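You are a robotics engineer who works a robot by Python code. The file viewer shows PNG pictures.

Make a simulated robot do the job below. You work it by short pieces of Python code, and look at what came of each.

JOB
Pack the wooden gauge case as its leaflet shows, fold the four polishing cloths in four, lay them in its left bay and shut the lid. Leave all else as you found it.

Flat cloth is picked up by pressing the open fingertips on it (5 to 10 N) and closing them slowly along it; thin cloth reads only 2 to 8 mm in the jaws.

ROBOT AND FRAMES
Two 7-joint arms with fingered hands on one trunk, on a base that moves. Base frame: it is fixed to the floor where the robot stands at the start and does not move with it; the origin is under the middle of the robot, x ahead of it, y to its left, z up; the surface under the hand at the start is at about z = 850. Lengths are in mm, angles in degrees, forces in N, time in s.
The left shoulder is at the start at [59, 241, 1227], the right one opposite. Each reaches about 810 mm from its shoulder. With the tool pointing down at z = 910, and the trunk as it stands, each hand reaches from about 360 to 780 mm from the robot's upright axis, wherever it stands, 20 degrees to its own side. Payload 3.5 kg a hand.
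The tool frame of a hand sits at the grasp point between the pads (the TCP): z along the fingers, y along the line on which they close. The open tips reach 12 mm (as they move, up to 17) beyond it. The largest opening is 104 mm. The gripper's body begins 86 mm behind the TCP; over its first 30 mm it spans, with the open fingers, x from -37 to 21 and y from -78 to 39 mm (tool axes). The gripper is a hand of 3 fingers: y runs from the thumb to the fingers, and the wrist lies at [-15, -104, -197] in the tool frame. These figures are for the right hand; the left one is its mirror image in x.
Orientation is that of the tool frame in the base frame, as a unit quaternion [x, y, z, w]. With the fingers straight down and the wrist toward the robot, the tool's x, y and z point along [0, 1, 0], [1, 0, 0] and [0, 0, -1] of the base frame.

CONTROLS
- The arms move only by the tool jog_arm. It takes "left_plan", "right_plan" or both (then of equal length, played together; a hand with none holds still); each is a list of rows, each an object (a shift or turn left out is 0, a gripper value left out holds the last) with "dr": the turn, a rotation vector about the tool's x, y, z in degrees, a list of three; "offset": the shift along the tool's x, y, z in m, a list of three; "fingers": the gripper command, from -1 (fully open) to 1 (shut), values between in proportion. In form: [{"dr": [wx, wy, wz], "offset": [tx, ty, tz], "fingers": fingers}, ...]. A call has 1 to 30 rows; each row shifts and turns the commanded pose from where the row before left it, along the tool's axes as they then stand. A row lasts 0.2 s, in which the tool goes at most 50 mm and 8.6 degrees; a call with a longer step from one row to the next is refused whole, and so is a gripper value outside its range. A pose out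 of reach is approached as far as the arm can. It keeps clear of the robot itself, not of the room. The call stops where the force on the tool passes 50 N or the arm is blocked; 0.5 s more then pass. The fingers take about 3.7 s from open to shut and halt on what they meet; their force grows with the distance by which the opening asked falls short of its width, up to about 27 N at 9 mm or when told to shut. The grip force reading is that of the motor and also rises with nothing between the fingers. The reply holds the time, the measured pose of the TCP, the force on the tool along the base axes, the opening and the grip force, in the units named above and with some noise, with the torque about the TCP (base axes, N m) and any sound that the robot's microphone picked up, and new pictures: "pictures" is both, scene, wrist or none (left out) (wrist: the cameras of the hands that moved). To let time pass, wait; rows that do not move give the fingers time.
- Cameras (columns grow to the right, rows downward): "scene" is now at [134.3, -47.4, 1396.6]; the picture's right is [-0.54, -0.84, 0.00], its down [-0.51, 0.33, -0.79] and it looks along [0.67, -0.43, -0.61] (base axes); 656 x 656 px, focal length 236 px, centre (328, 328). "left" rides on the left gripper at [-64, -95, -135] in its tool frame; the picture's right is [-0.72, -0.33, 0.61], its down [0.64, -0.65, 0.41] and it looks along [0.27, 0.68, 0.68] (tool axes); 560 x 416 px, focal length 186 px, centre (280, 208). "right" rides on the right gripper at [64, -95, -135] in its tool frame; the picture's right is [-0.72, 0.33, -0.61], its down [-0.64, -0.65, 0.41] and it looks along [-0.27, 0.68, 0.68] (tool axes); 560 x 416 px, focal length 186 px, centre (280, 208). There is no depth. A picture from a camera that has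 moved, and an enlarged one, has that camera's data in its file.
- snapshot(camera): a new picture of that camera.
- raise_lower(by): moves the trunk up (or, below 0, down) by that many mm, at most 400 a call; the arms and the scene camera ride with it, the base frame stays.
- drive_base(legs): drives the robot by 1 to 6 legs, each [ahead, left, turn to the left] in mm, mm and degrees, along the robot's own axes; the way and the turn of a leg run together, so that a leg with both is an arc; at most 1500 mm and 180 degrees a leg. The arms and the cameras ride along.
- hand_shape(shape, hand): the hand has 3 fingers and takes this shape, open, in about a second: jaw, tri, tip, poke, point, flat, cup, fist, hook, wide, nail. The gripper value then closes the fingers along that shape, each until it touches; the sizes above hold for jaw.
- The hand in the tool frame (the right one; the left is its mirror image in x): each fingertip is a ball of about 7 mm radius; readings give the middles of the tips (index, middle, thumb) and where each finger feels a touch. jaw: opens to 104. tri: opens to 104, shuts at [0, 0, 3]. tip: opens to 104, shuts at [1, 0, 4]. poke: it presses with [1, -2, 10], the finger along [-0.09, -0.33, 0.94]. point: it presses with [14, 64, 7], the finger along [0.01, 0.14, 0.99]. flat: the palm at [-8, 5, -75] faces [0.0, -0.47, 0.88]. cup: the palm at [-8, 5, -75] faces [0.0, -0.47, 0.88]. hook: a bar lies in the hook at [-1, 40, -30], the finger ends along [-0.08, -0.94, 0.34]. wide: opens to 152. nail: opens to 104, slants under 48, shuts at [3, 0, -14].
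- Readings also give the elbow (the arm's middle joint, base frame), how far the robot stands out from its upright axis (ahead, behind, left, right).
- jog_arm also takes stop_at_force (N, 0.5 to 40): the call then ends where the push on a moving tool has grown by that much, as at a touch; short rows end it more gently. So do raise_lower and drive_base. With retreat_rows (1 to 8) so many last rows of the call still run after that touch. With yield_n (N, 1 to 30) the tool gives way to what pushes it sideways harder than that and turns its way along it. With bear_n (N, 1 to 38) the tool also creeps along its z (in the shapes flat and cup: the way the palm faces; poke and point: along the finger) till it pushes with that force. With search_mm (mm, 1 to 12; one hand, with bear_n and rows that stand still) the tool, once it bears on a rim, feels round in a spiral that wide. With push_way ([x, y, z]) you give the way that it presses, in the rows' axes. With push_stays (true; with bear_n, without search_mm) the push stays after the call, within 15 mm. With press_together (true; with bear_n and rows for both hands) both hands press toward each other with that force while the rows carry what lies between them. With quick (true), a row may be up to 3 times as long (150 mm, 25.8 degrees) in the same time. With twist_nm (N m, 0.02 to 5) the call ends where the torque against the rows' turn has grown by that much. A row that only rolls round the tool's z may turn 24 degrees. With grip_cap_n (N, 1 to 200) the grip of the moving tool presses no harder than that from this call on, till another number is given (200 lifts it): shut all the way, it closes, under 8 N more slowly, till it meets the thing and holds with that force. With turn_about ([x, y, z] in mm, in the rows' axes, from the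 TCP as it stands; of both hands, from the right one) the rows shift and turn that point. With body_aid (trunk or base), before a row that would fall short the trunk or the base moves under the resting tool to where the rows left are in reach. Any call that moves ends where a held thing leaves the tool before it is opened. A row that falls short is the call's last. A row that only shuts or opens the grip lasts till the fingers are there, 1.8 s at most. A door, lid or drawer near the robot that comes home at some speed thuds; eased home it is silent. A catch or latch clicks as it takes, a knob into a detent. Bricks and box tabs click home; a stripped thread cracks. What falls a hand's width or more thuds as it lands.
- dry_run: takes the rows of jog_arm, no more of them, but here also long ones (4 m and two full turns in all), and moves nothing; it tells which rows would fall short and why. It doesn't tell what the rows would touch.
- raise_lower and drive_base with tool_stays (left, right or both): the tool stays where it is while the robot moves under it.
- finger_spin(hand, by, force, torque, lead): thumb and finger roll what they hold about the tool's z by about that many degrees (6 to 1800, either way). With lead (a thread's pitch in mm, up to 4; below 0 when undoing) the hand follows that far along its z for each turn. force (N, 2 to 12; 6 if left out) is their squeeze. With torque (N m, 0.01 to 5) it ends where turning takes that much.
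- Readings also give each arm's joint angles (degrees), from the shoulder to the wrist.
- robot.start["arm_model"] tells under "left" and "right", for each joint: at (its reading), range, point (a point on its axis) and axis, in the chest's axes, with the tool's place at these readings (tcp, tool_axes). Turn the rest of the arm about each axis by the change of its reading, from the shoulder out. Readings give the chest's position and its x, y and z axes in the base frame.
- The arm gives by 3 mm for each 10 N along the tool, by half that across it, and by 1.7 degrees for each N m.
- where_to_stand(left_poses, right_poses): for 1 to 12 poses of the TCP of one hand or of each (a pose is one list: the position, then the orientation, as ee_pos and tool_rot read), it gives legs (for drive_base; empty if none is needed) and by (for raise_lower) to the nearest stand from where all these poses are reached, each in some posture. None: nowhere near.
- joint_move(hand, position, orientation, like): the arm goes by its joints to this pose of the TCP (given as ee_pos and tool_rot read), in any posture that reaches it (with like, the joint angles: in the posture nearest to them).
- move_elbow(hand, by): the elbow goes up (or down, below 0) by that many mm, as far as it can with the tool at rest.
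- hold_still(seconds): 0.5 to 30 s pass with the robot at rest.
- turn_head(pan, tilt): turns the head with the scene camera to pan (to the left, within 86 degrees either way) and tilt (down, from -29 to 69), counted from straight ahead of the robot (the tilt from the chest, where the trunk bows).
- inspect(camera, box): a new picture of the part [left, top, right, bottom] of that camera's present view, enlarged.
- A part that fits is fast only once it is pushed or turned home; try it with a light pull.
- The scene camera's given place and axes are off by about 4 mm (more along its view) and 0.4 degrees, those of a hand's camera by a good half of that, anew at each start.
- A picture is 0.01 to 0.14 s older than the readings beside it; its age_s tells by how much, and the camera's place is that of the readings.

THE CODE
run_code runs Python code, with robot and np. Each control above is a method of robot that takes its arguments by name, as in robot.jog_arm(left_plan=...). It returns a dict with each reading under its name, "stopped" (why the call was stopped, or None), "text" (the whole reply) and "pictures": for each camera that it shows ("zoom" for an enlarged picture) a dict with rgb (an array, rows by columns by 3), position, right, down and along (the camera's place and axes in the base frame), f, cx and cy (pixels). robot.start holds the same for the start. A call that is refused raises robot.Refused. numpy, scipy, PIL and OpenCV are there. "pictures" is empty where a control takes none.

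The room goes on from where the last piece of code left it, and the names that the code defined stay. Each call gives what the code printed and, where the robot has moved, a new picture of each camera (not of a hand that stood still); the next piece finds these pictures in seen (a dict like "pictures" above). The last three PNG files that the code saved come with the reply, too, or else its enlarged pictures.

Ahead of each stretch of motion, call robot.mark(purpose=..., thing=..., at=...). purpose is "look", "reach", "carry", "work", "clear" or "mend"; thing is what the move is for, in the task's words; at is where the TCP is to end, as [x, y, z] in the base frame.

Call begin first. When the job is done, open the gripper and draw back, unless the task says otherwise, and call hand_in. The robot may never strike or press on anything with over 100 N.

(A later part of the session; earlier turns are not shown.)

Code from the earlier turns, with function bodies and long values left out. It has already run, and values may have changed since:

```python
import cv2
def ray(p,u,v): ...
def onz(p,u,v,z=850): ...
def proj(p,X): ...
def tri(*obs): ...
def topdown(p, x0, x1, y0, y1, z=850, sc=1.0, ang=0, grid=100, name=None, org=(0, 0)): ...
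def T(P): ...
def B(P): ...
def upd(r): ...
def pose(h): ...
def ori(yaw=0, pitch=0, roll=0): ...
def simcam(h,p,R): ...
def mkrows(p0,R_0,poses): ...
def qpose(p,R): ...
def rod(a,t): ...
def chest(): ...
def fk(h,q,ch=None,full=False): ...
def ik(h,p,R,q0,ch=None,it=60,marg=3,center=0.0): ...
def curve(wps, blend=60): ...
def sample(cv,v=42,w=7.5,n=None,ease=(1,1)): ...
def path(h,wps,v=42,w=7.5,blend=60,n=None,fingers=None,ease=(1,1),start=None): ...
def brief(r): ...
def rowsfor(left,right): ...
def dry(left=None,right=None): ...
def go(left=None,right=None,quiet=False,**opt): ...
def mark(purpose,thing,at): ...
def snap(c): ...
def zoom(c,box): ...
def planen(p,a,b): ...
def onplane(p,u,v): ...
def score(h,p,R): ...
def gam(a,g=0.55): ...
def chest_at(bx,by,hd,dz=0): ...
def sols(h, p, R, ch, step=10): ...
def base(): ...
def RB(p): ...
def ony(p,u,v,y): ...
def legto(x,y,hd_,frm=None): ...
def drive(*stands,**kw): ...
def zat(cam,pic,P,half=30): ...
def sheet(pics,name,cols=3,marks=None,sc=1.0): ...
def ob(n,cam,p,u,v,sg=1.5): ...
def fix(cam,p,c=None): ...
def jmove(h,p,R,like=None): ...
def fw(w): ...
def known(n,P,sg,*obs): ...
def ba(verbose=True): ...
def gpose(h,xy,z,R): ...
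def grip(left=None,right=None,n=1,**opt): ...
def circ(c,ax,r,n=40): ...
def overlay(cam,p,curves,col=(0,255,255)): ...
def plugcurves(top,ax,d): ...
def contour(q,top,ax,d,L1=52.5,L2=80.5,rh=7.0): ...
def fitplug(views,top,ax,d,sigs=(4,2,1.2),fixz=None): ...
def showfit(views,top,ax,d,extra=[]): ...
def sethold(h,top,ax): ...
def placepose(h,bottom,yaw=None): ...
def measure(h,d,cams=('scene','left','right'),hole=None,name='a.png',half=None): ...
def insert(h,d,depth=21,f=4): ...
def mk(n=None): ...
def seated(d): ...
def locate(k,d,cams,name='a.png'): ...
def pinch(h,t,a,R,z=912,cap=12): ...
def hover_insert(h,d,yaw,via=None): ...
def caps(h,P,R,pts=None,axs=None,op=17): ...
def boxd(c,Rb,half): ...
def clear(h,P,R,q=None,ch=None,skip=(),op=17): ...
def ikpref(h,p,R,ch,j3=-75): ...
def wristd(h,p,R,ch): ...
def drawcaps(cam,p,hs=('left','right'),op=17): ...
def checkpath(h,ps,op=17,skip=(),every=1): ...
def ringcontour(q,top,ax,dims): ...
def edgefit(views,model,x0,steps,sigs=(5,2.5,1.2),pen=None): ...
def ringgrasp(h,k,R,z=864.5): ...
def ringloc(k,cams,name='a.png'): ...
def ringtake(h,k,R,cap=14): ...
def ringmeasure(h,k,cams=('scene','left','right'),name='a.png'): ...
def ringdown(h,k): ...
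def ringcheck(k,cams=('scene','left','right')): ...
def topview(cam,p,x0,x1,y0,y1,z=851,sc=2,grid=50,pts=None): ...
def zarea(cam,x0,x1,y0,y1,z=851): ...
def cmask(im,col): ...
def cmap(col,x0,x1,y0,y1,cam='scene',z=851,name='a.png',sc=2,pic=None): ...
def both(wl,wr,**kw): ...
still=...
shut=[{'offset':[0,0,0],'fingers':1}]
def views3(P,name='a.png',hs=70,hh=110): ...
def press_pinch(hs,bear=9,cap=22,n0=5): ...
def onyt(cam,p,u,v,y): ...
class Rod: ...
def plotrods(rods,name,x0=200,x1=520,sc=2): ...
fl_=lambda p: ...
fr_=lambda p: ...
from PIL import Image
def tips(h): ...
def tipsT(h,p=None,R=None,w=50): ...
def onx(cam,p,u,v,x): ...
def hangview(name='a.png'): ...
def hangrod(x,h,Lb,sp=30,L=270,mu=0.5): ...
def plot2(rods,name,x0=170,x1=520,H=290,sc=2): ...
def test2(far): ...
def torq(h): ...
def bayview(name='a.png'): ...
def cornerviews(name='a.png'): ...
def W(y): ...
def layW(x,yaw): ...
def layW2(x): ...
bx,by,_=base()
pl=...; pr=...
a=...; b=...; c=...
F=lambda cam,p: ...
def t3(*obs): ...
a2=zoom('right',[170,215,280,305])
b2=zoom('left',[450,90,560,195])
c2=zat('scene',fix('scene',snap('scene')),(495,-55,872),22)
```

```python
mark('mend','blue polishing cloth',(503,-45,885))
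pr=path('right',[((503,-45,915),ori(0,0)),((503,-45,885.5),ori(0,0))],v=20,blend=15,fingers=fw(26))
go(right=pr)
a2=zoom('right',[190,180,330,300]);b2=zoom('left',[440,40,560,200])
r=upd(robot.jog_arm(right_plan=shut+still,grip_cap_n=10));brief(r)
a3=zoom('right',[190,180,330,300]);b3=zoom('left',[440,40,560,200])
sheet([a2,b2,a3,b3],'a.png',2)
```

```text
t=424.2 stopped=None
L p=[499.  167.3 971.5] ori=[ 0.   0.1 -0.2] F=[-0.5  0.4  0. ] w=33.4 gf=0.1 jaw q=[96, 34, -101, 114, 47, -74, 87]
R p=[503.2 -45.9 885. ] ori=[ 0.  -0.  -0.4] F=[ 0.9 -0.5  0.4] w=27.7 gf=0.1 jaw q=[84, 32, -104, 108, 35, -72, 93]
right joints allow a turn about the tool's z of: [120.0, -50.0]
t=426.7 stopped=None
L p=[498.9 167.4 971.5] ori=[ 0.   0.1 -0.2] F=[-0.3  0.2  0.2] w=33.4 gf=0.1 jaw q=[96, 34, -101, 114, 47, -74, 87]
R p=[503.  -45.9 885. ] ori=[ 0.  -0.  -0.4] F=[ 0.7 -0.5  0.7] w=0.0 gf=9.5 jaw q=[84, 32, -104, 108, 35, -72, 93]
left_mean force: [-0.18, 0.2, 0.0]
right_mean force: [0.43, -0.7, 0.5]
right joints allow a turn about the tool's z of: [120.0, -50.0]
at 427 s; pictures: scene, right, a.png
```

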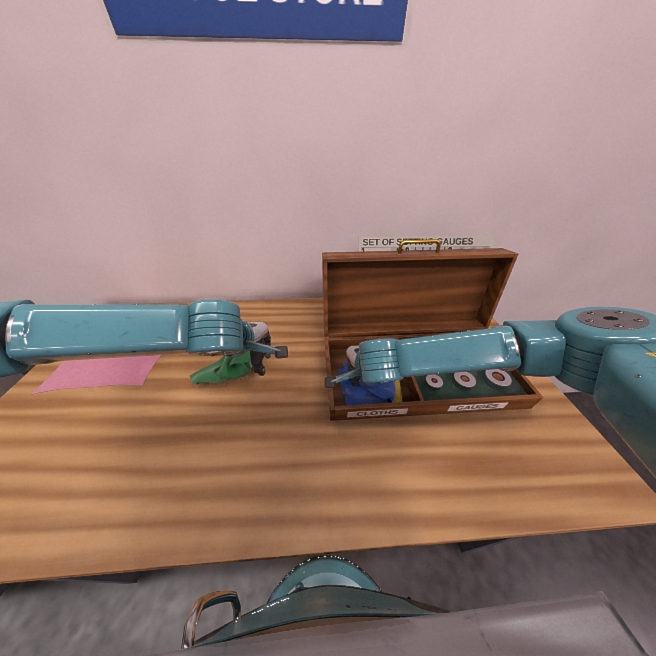

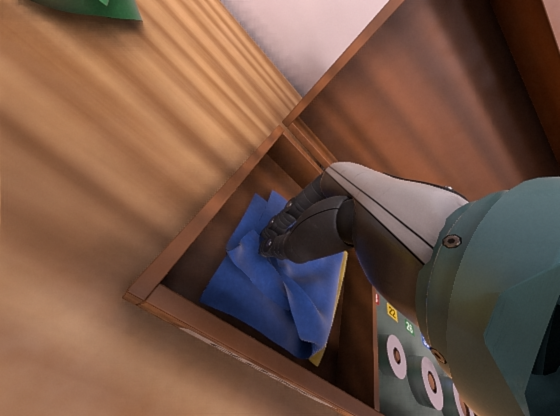

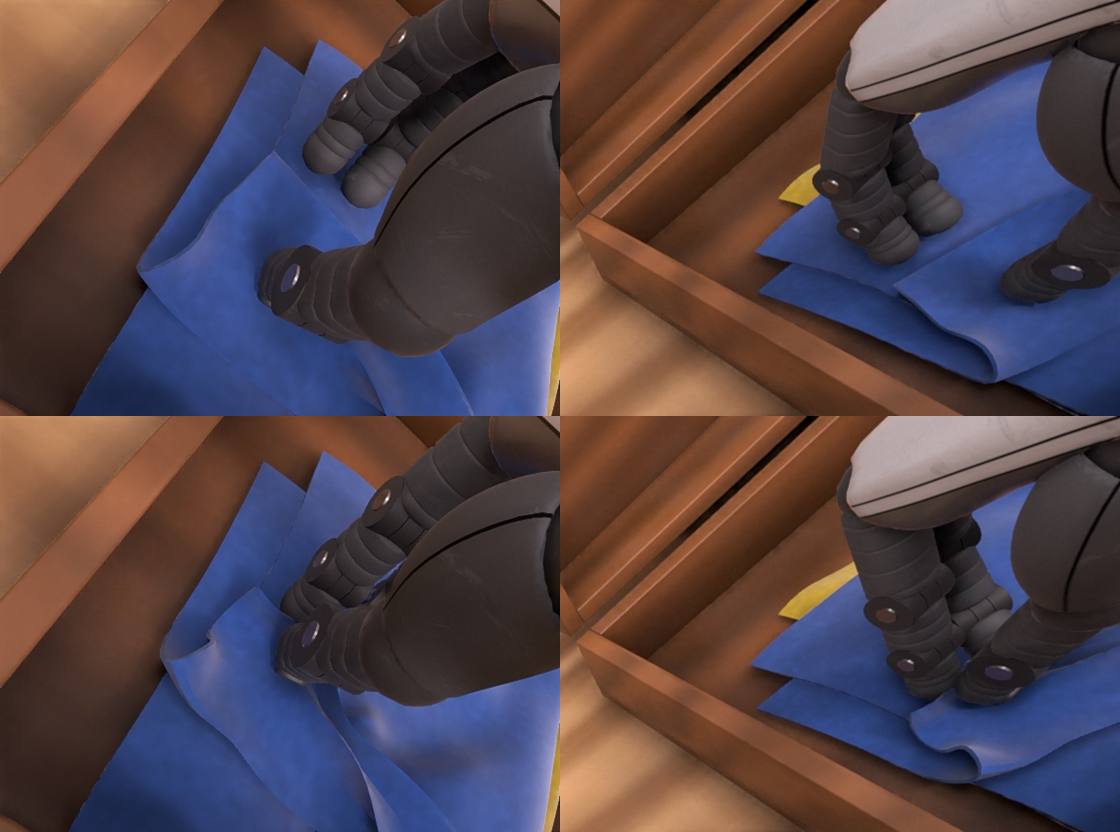

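```python
pr=path('right',[((497,-45,901),None)],v=10)
go(right=pr)
a3=zoom('right',[190,180,330,300]);b3=zoom('left',[440,40,560,200])
sheet([a3,b3],'a.png',2)
```

```text
t=427.4 stopped=None
L p=[499.  167.3 971.5] ori=[ 0.   0.1 -0.2] F=[-0.1  0.1  0. ] w=33.4 gf=0.2 jaw q=[96, 34, -101, 114, 47, -74, 87]
R p=[497.  -44.7 901.1] ori=[ 0.   0.2 -0.4] F=[ 0.9  0.  -0.7] w=0.0 gf=10.2 jaw q=[86, 33, -103, 111, 36, -75, 93]
right joints allow a turn about the tool's z of: [110.0, -50.0]
at 427 s; pictures: scene, right, a.png
```

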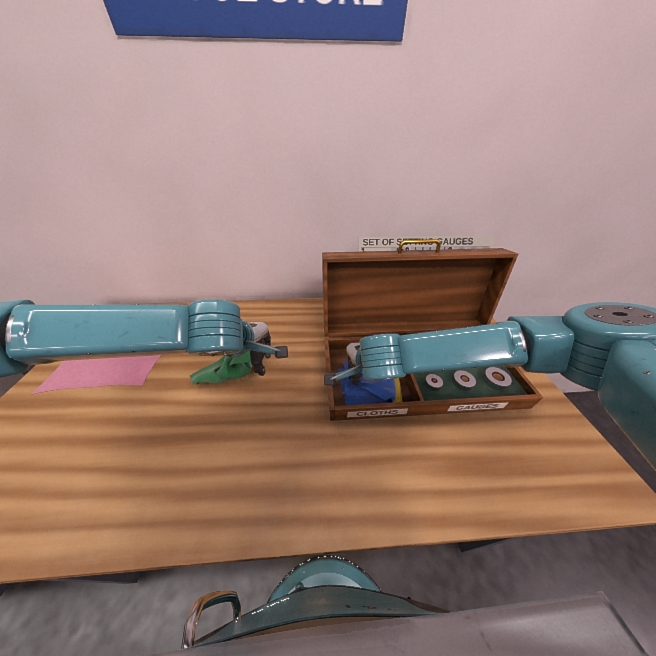

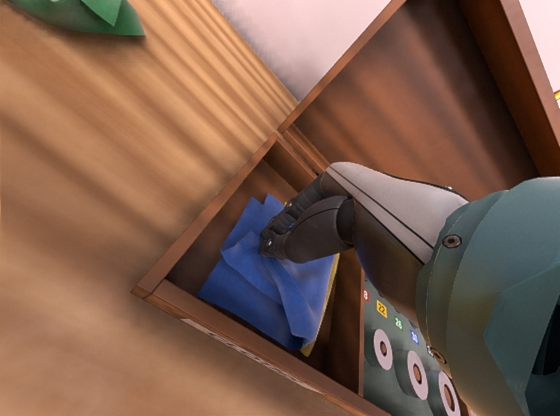

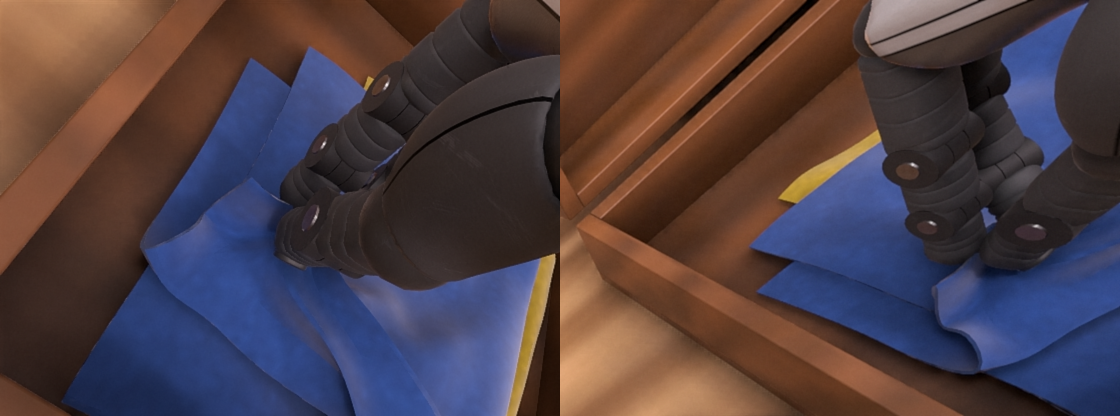

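```python
pr=path('right',[((480,-44,914),None),((450,-42,912),None)],v=12,blend=10)
go(right=pr)
a3=zoom('right',[170,170,350,340]);b3=zoom('left',[420,40,560,260])
s=fix('scene',snap('scene'));c=zat('scene',s,(490,-85,870),44)
sheet([c,a3,b3],'a.png',3)
```

```text
t=429.0 stopped=None
L p=[498.9 167.4 971.5] ori=[ 0.   0.1 -0.2] F=[-0.1  0.1  0.2] w=33.4 gf=0.0 jaw q=[96, 34, -101, 114, 47, -74, 87]
R p=[450.2 -42.  912.2] ori=[ 0.   0.2 -0.4] F=[ 1.2 -0.2  0.1] w=0.0 gf=9.9 jaw q=[86, 34, -104, 122, 35, -82, 99]
right joints allow a turn about the tool's z of: [60.0, -60.0]
at 429 s; pictures: scene, right, a.png
```

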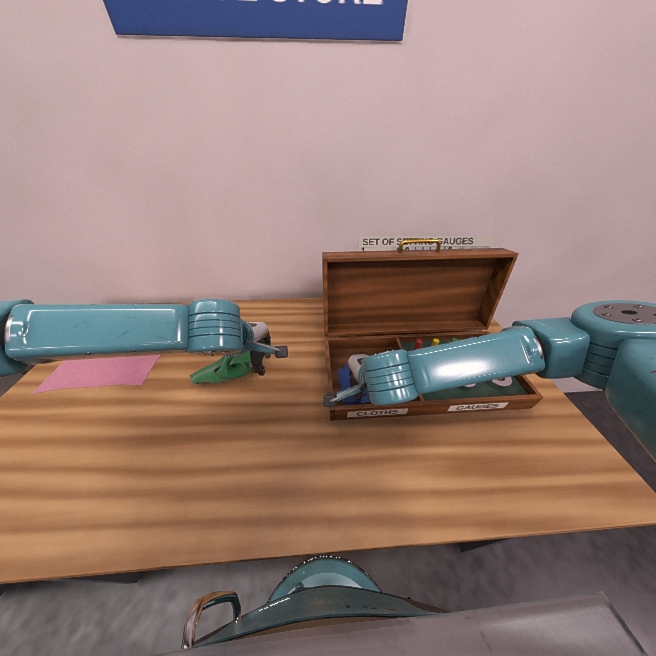

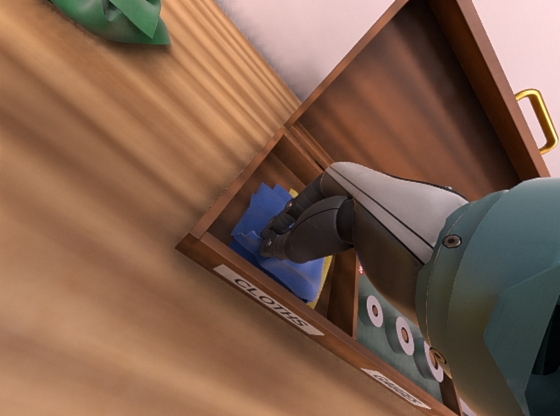

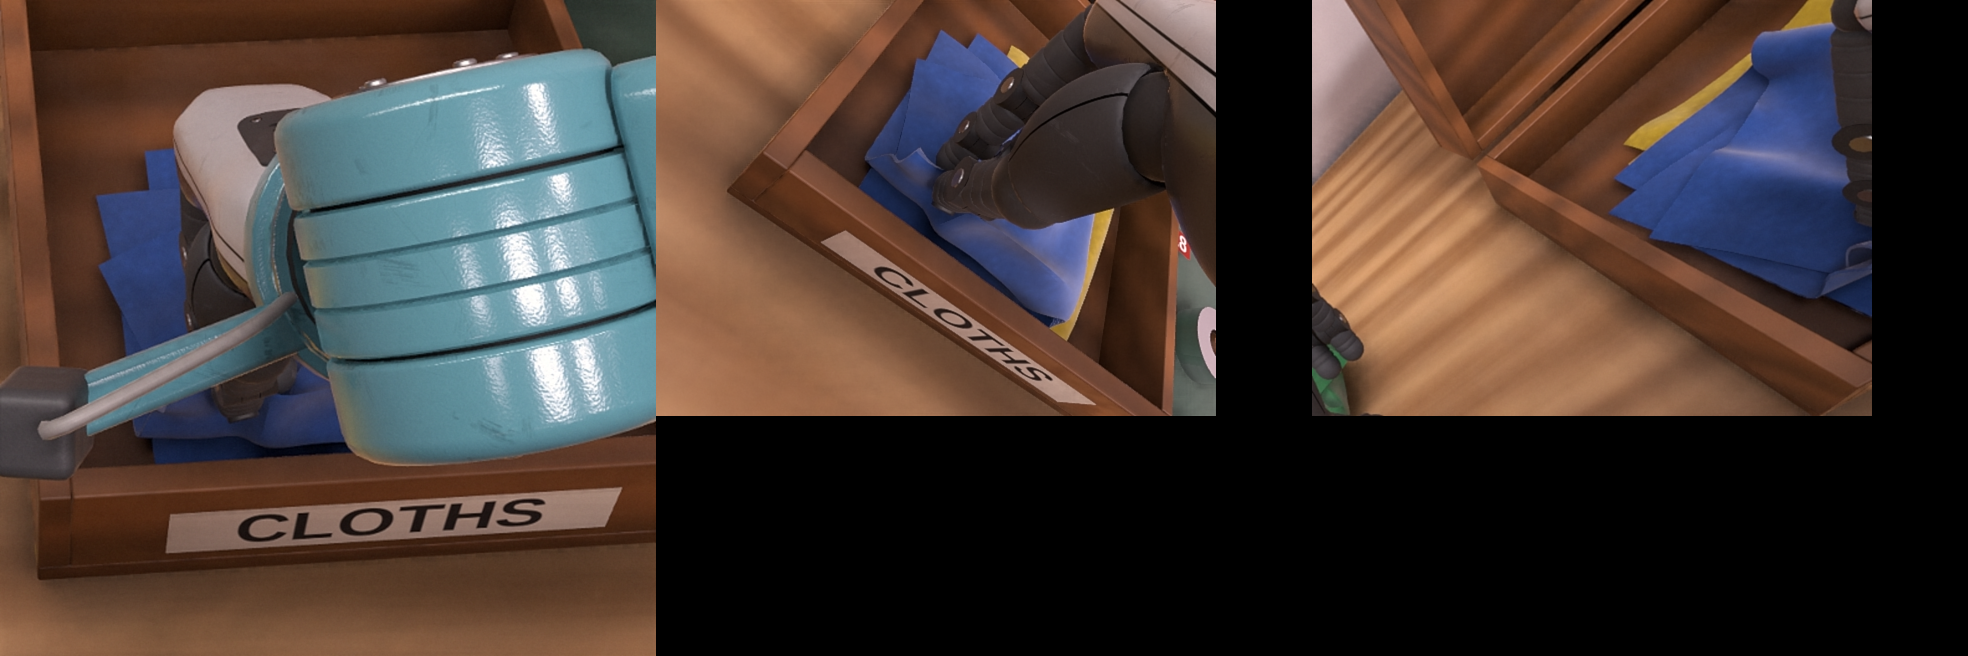

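```python
pr=path('right',[((441,-42,906),ori(0,-14))],v=8)
if dry(right=pr):
    go(right=pr)
    grip(right=fw(10))
    pr=path('right',[((443,-42,935),ori(0,-10)),((497,-66,972),ori(0,0))],v=24,blend=20,fingers=fw(20))
    go(right=pr)
    s=fix('scene',snap('scene'));c=zat('scene',s,(515,-85,870),44)
    a=zoom('right',[150,170,350,370]);b=zoom('left',[400,20,560,240])
    sheet([c,a,b],'a.png',3)
    C,P,p=cmap('blue',400,660,-220,50,z=868,name='c.png')
```

```text
2 rows: every row is in reach
t=429.9 stopped=None
L p=[499.  167.3 971.5] ori=[ 0.   0.1 -0.2] F=[-0.2  0.1  0. ] w=33.4 gf=0.0 jaw q=[96, 34, -101, 114, 47, -74, 87]
R p=[441.  -42.  905.9] ori=[  0.3 -14.    0.4] F=[ 0.9 -0.5  0.3] w=0.0 gf=10.2 jaw q=[87, 34, -100, 114, 53, -77, 88]
right joints allow a turn about the tool's z of: [120.0, -210.0]
t=431.2 stopped=None
L p=[499.2 167.3 971.4] ori=[ 0.   0.  -0.2] F=[-0.2  0.   0.2] w=33.4 gf=0.1 jaw q=[96, 34, -101, 114, 47, -74, 87]
R p=[441.7 -42.  905.9] ori=[  0.2 -14.    0.3] F=[ 2.2 -0.5  0.6] w=11.4 gf=0.1 jaw q=[87, 34, -100, 114, 53, -77, 89]
left_mean force: [-0.13, 0.1, 0.14]
right_mean force: [1.39, -1.03, 0.37]
right_touch: [-, -, [4.1, -16.9, 10.1]]
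right joints allow a turn about the tool's z of: [120.0, -210.0]
t=432.9 stopped=None
L p=[499.  167.3 971.5] ori=[ 0.   0.1 -0.2] F=[0. 0. 0.] w=33.4 gf=0.2 jaw q=[96, 34, -101, 114, 47, -74, 87]
R p=[496.8 -66.2 972.3] ori=[-0.2  0.1 -0.3] F=[ 0.2 -0.2 -0.4] w=21.7 gf=0.1 jaw q=[94, 38, -99, 117, 46, -78, 88]
right joints allow a turn about the tool's z of: [110.0, -220.0]
blue area 15802 {'FL': [570.0, -29.0], 'FR': [582.0, -122.0], 'NL': [441.0, -14.0], 'NR': [444.0, -143.0]}
at 433 s; pictures: scene, right, a.png, c.png
```

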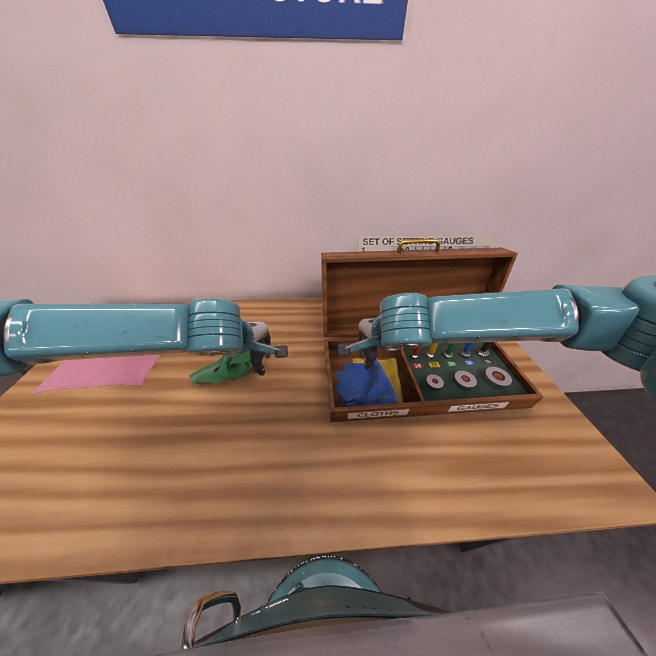

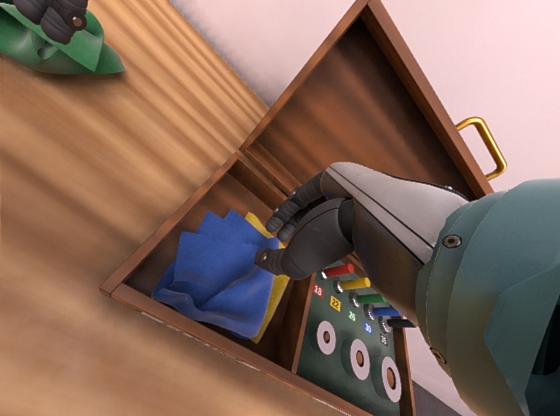

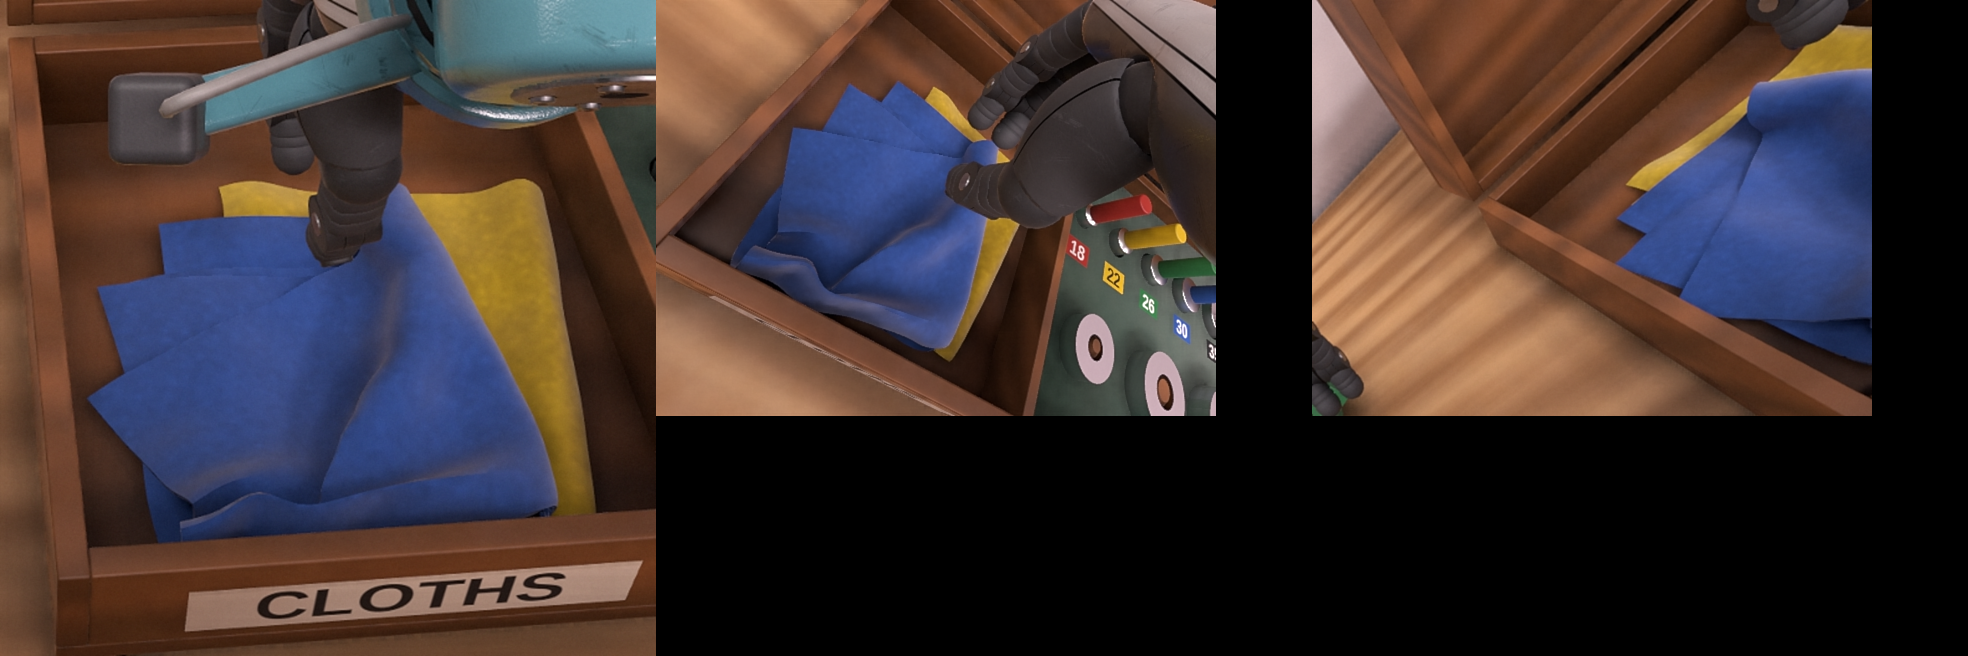

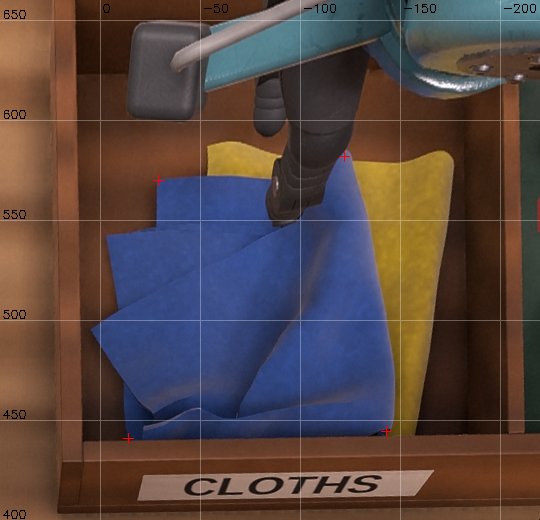

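```python
s=fix('scene',snap('scene'));c=zat('scene',s,(510,-120,875),30)
a=zoom('right',[205,215,335,350]);b=zoom('left',[480,20,560,130])
sheet([c,a,b],'a.png',3)
ims=[topview('scene',c,420,610,-200,20,880,3,50),topview('right',snap('right'),420,610,-200,20,880,3,50),topview('left',snap('left'),420,610,-200,20,880,3,50)]
Image.fromarray(np.hstack(ims)).save('b.png')
```

```text
at 433 s; pictures: a.png, b.png
```

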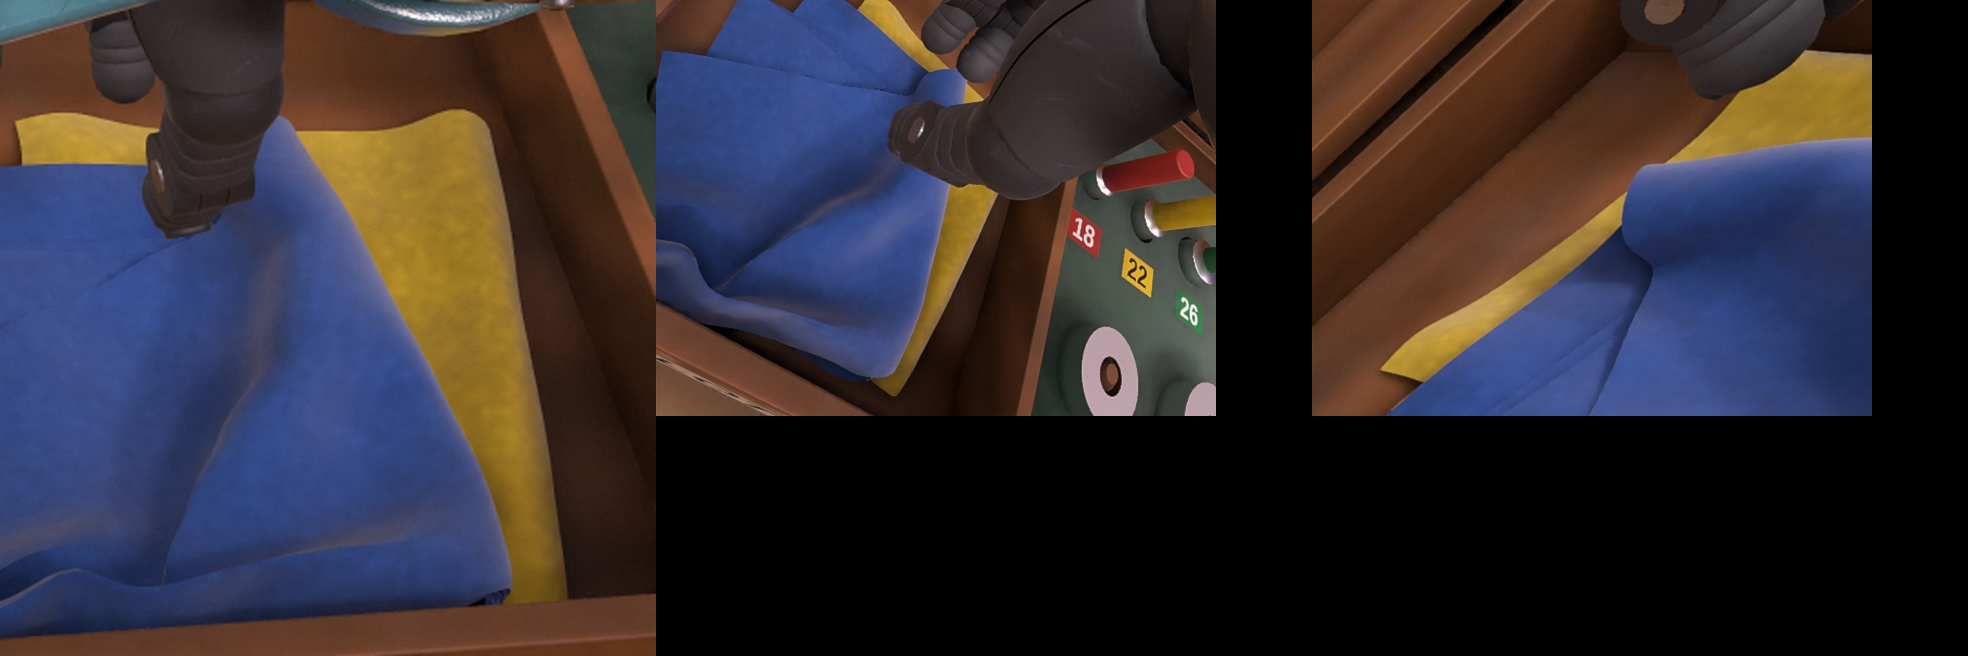

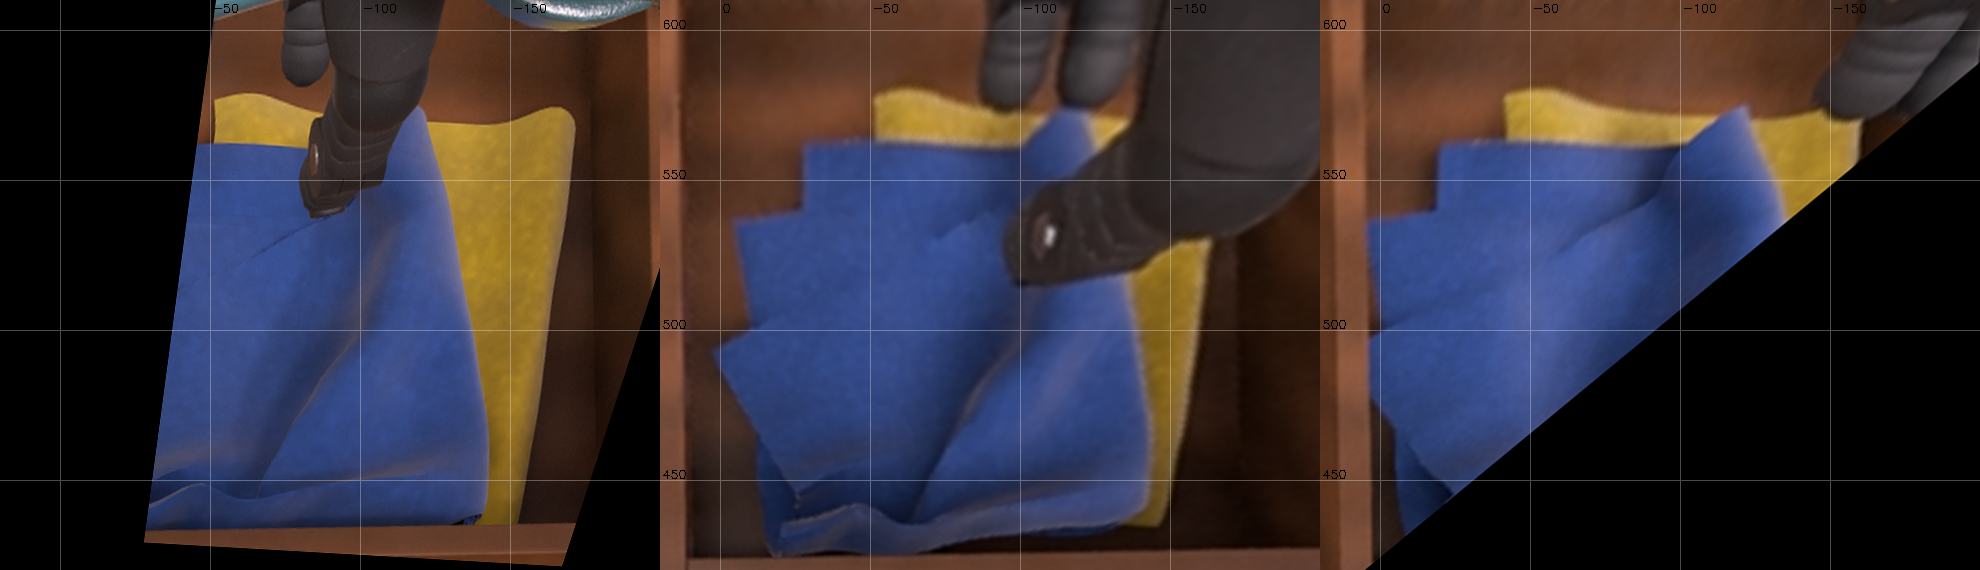

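```python
def heightmap(views,x0,x1,y0,y1,z0,z1,sc=2,win=15,dz=1.0):
    Z=np.arange(z0,z1+dz,dz);best=None;S=[]
    def hp(im):
        g=im.astype(np.float32).sum(2);m=g>0
        g=np.log(g+20);return cv2.GaussianBlur(g,(0,0),0.5*sc)-cv2.GaussianBlur(g,(0,0),2.5*sc),m
    k=(win*sc|1,)*2
    for z in Z:
        W=[hp(topview(c_,p_,x0,x1,y0,y1,z,sc,0)) for c_,p_ in views];sc_=0;n=0
        for i in range(len(W)):
            for j in range(i+1,len(W)):
                A,B_=np.clip(W[i][0],-.03,.03),np.clip(W[j][0],-.03,.03)
                sc_=sc_+cv2.GaussianBlur(A*B_,k,0)/np.sqrt(cv2.GaussianBlur(A*A,k,0)*cv2.GaussianBlur(B_*B_,k,0)+1e-12);n+=1
        S.append(sc_/n)
    S=np.array(S);return Z[S.argmax(0)],S.max(0)
def showh(H,Q,x1,y1,xs,ys,sc=2):
    print('x\\y '+' '.join('%7d'%y for y in ys))
    for x in xs: print('%4d'%x,' '.join('%4d/%02d'%(H[int((x1-x)*sc),int((y1-y)*sc)],int(np.clip(Q[int((x1-x)*sc),int((y1-y)*sc)],0,.99)*100)) for y in ys))
vs=zarea('scene',430,580,-100,20,870);vr=zarea('right',430,580,-100,20,870);vl=zarea('left',430,580,-100,20,870)
H,Q=heightmap([('scene',vs),('right',vr)],430,580,-100,20,852,900)
showh(H,Q,580,20,range(560,439,-10),range(0,-91,-10))
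H2,Q2=heightmap([('left',vl),('right',vr)],430,580,-100,20,852,900)
showh(H2,Q2,580,20,range(560,439,-10),range(0,-91,-10))
sheet([vs,vr,vl],'a.png',3)
```

```text
x\y       0     -10     -20     -30     -40     -50     -60     -70     -80     -90
 560  900/68  894/78  861/84  900/81  873/81  894/92  871/87  876/82  859/61  880/15
 550  854/87  860/95  863/92  862/76  879/47  869/63  879/68  865/55  874/64  891/06
 540  858/87  853/89  862/80  868/75  866/60  873/76  864/51  868/72  870/77  874/73
 530  858/76  853/93  865/61  873/53  870/77  869/57  871/64  870/87  871/82  871/62
 520  857/74  855/90  864/79  866/63  870/67  871/63  877/57  871/72  870/82  869/80
 510  864/82  863/54  867/83  869/55  872/71  869/56  869/67  869/84  869/76  873/72
 500  864/89  866/89  867/71  866/77  872/67  873/69  869/74  869/81  869/82  875/80
 490  859/91  863/87  864/66  871/73  871/67  871/70  869/77  869/83  870/71  885/95
 480  863/83  863/91  868/59  870/77  870/74  871/70  871/66  872/74  882/86  877/68
 470  868/86  852/87  872/70  873/41  874/40  873/46  891/39  892/47  884/66  891/64
 460  882/71  857/89  871/83  885/54  885/44  852/26  876/77  889/90  890/79  885/67
 450  891/69  861/68  876/76  883/94  882/73  857/80  893/85  889/95  887/73  887/61
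 440  858/87  856/33  859/04  892/78  862/81  863/54  852/80  897/77  869/66  865/83
x\y       0     -10     -20     -30     -40     -50     -60     -70     -80     -90
 560  896/77  898/69  862/86  859/93  861/87  862/83  866/88  865/81  865/80  863/82
 550  892/50  861/94  857/90  859/92  863/90  862/86  864/83  863/69  865/61  886/84
 540  864/68  871/81  859/85  863/82  866/87  866/85  866/87  869/80  868/89  867/92
 530  857/72  857/95  861/81  863/90  867/81  868/70  869/83  868/92  865/85  864/69
 520  857/74  857/94  863/71  865/72  870/80  869/85  866/83  864/76  864/82  864/91
 510  886/69  860/59  865/94  866/88  868/87  868/63  866/82  864/92  863/81  897/79
 500  852/39  864/77  863/87  865/84  868/68  868/86  865/81  864/81  864/88  890/33
 490  882/54  863/56  863/87  865/78  867/79  867/85  866/83  864/90  891/70  870/78
 480  865/70  862/93  865/83  867/87  868/91  867/87  867/53  873/20  872/45  852/53
 470  859/83  864/83  868/81  868/85  870/53  888/19  886/39  900/00  852/05  852/03
 460  898/80  864/78  869/82  871/65  900/70  852/59  882/06  889/00  856/00  870/00
 450  857/73  865/56  874/73  877/88  873/71  852/45  900/00  863/00  889/00  852/01
 440  900/83  863/61  875/76  874/58  866/23  863/01  875/00  900/00  900/00  900/00
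at 433 s; pictures: a.png
```

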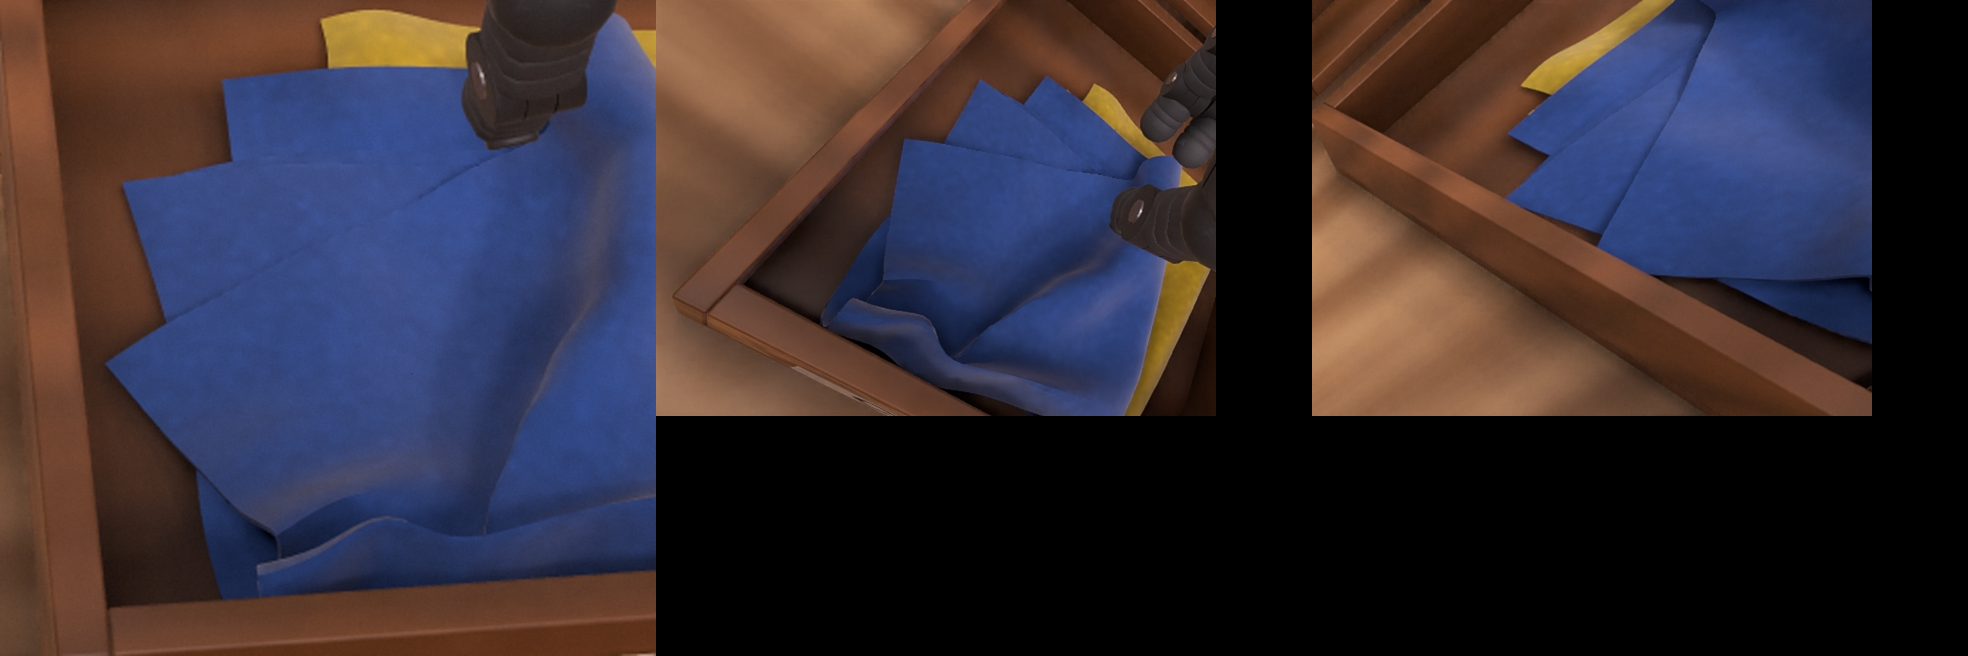

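```python
print('C4',t3(('scene',vs,106,364),('right',vr,903-656,140)))
mark('mend','blue polishing cloth',(491,-11,872))
pr=path('right',[((491,-14,925),ori(-8,0)),((491,-11,872.5),ori(-8,0))],v=18,blend=15,fingers=fw(23))
go(right=pr,stop_at_force=6)
a2=zoom('right',[200,180,330,290]);b2=zoom('left',[430,40,560,200])
sheet([a2,b2],'a.png',2)
```

```text
C4 (array([499.1,   3.5, 861.8]), [0.4, 0.4])
t=438.3 stopped=None
L p=[498.8 167.3 971.6] ori=[ 0.   0.1 -0.2] F=[-0.3 -0.  -0.2] w=33.4 gf=0.0 jaw q=[96, 34, -101, 114, 47, -74, 87]
R p=[491.  -10.4 873.8] ori=[-8.1 -0.1  0.1] F=[ 1.  -0.7  3.3] w=23.9 gf=0.1 jaw q=[82, 23, -104, 105, 35, -81, 103]
right joints allow a turn about the tool's z of: [130.0, -60.0]
at 438 s; pictures: scene, right, a.png
```

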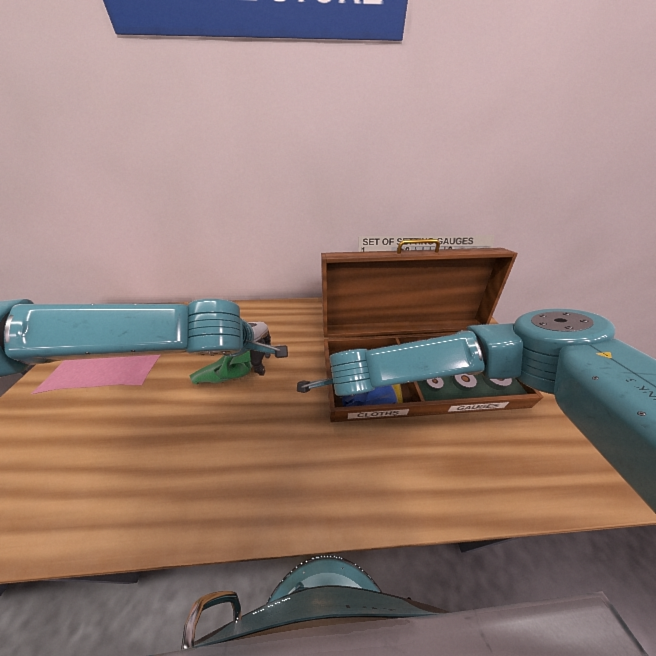

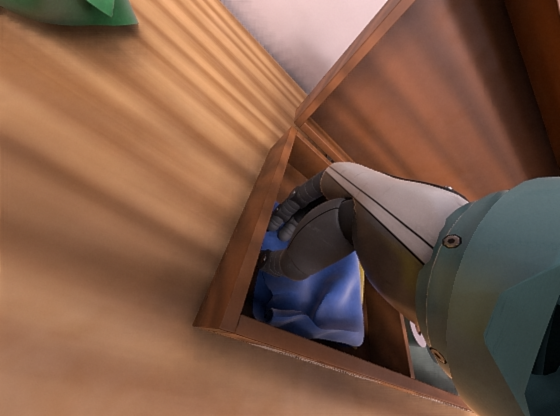

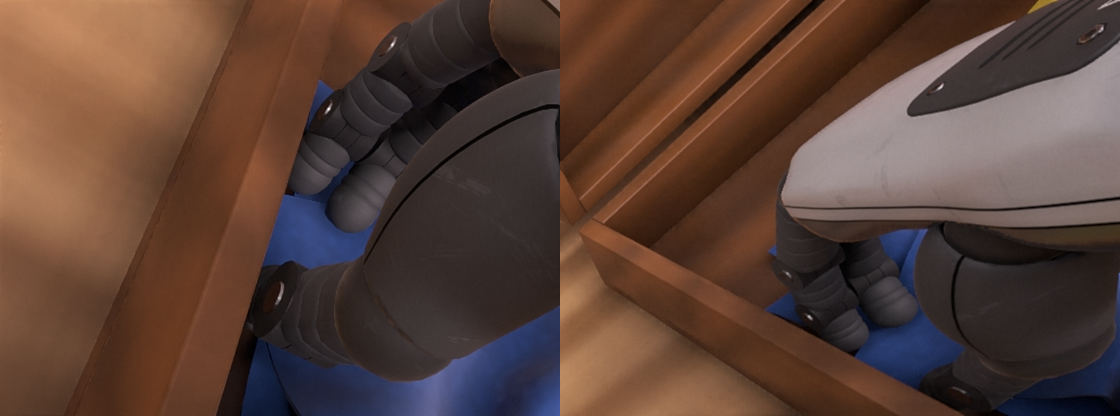

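```python
rows=[{'offset':[0,0.0024,-0.0007],'fingers':1}]+[{'offset':[0,0.0026,0]} for _ in range(4)]+[{'offset':[0,0,0]} for _ in range(4)]
r=upd(robot.jog_arm(right_plan=rows,grip_cap_n=20));brief(r);print(r['right_fingertips'])
a2=zoom('right',[200,180,330,290]);b2=zoom('left',[430,40,560,200])
p0=pose('right')[0]
pr=path('right',[(p0+[-2,-6,45],None)],v=12)
go(right=pr)
a3=zoom('right',[170,160,370,330]);b3=zoom('left',[410,0,560,200])
sheet([a2,b2,a3,b3],'a.png',2)
```

```text
t=440.6 stopped=None
L p=[498.9 167.4 971.5] ori=[ 0.   0.1 -0.2] F=[-0.2  0.1 -0.3] w=33.4 gf=0.0 jaw q=[96, 34, -101, 114, 47, -74, 87]
R p=[503.4 -12.1 873.6] ori=[-7.9 -0.1  0.1] F=[1.2 0.  3. ] w=0.0 gf=20.2 jaw q=[83, 23, -104, 102, 36, -79, 101]
left_mean force: [-0.18, 0.08, -0.23]
right_mean force: [1.65, -0.38, 2.93]
right joints allow a turn about the tool's z of: [120.0, -60.0]
[[7.7, 1.2, 3.8], [-10.6, -0.5, 2.9], [-0.9, -3.2, 2.0]]
t=442.3 stopped=None
L p=[498.9 167.4 971.4] ori=[ 0.   0.  -0.2] F=[-0.2  0.   0.1] w=33.4 gf=0.1 jaw q=[96, 34, -101, 114, 47, -74, 87]
R p=[501.6 -17.7 917.8] ori=[-7.9 -0.2  0.1] F=[ 0.8 -0.3 -0.3] w=0.0 gf=3.0 jaw q=[87, 26, -101, 107, 40, -82, 100]
right joints allow a turn about the tool's z of: [110.0, -60.0]
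at 442 s; pictures: scene, right, a.png
```

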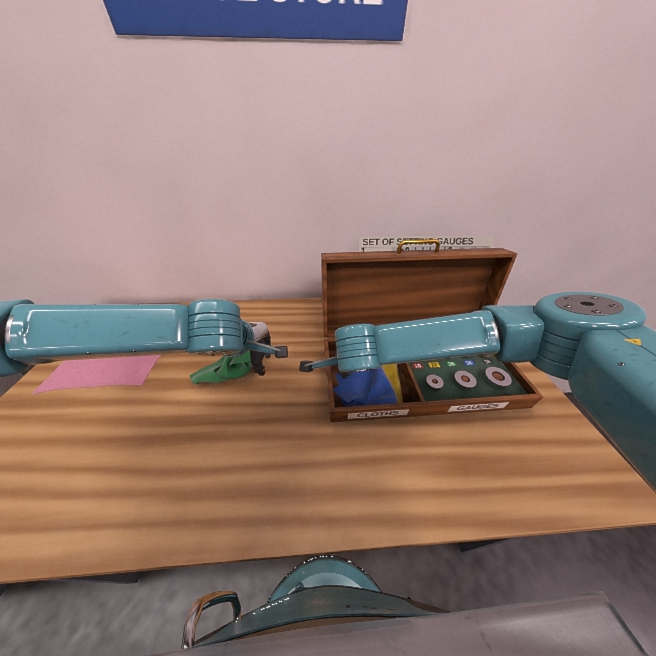

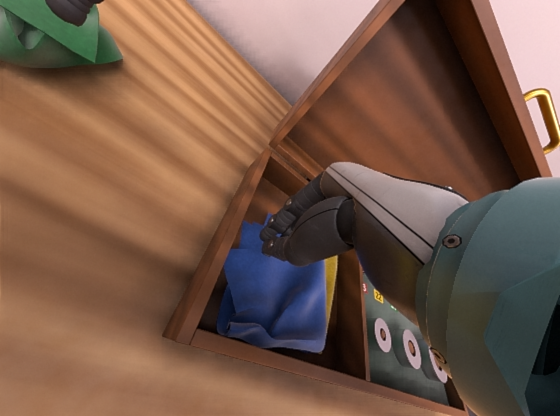

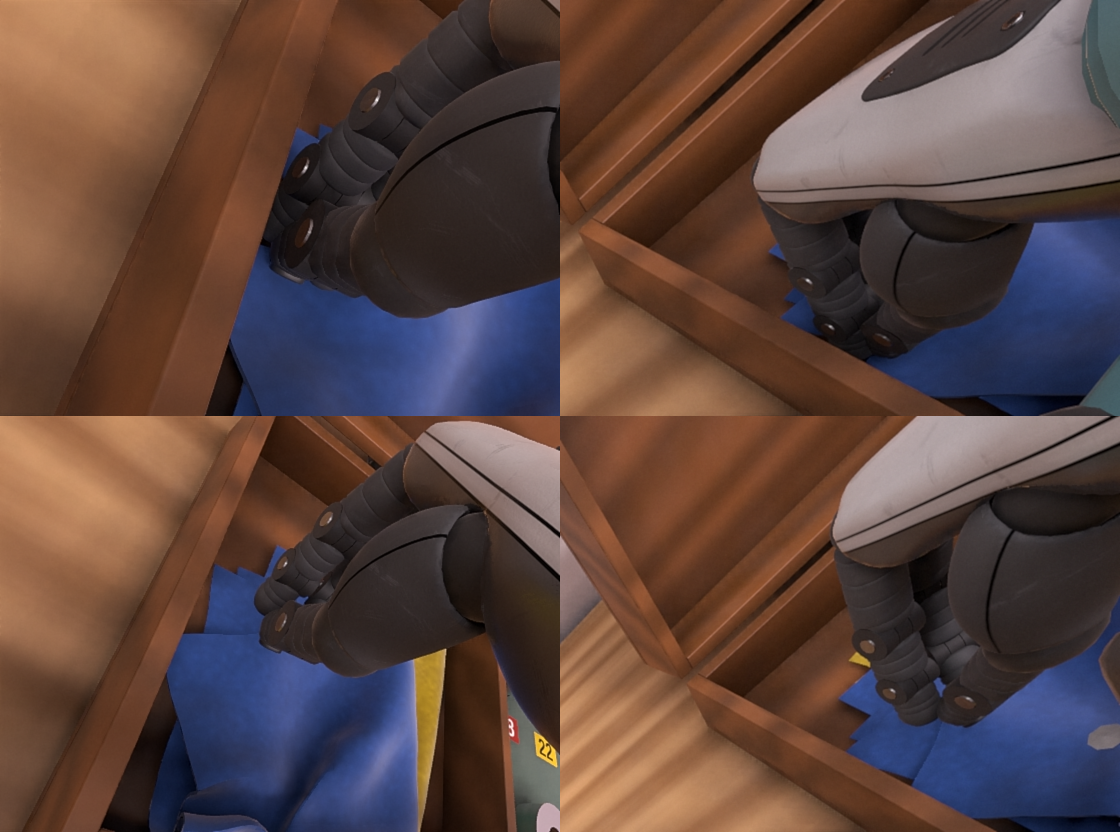

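```python
vs=zarea('scene',430,590,-100,20,862);vr=zarea('right',430,590,-100,20,862);vl=zarea('left',430,590,-100,20,862)
ims=[topview(c_,p_,430,590,-100,20,861,4,10) for c_,p_ in(('scene',vs),('right',vr),('left',vl))]
Image.fromarray(np.hstack(ims)).save('b.png')
```

```text
at 442 s; pictures: b.png
```

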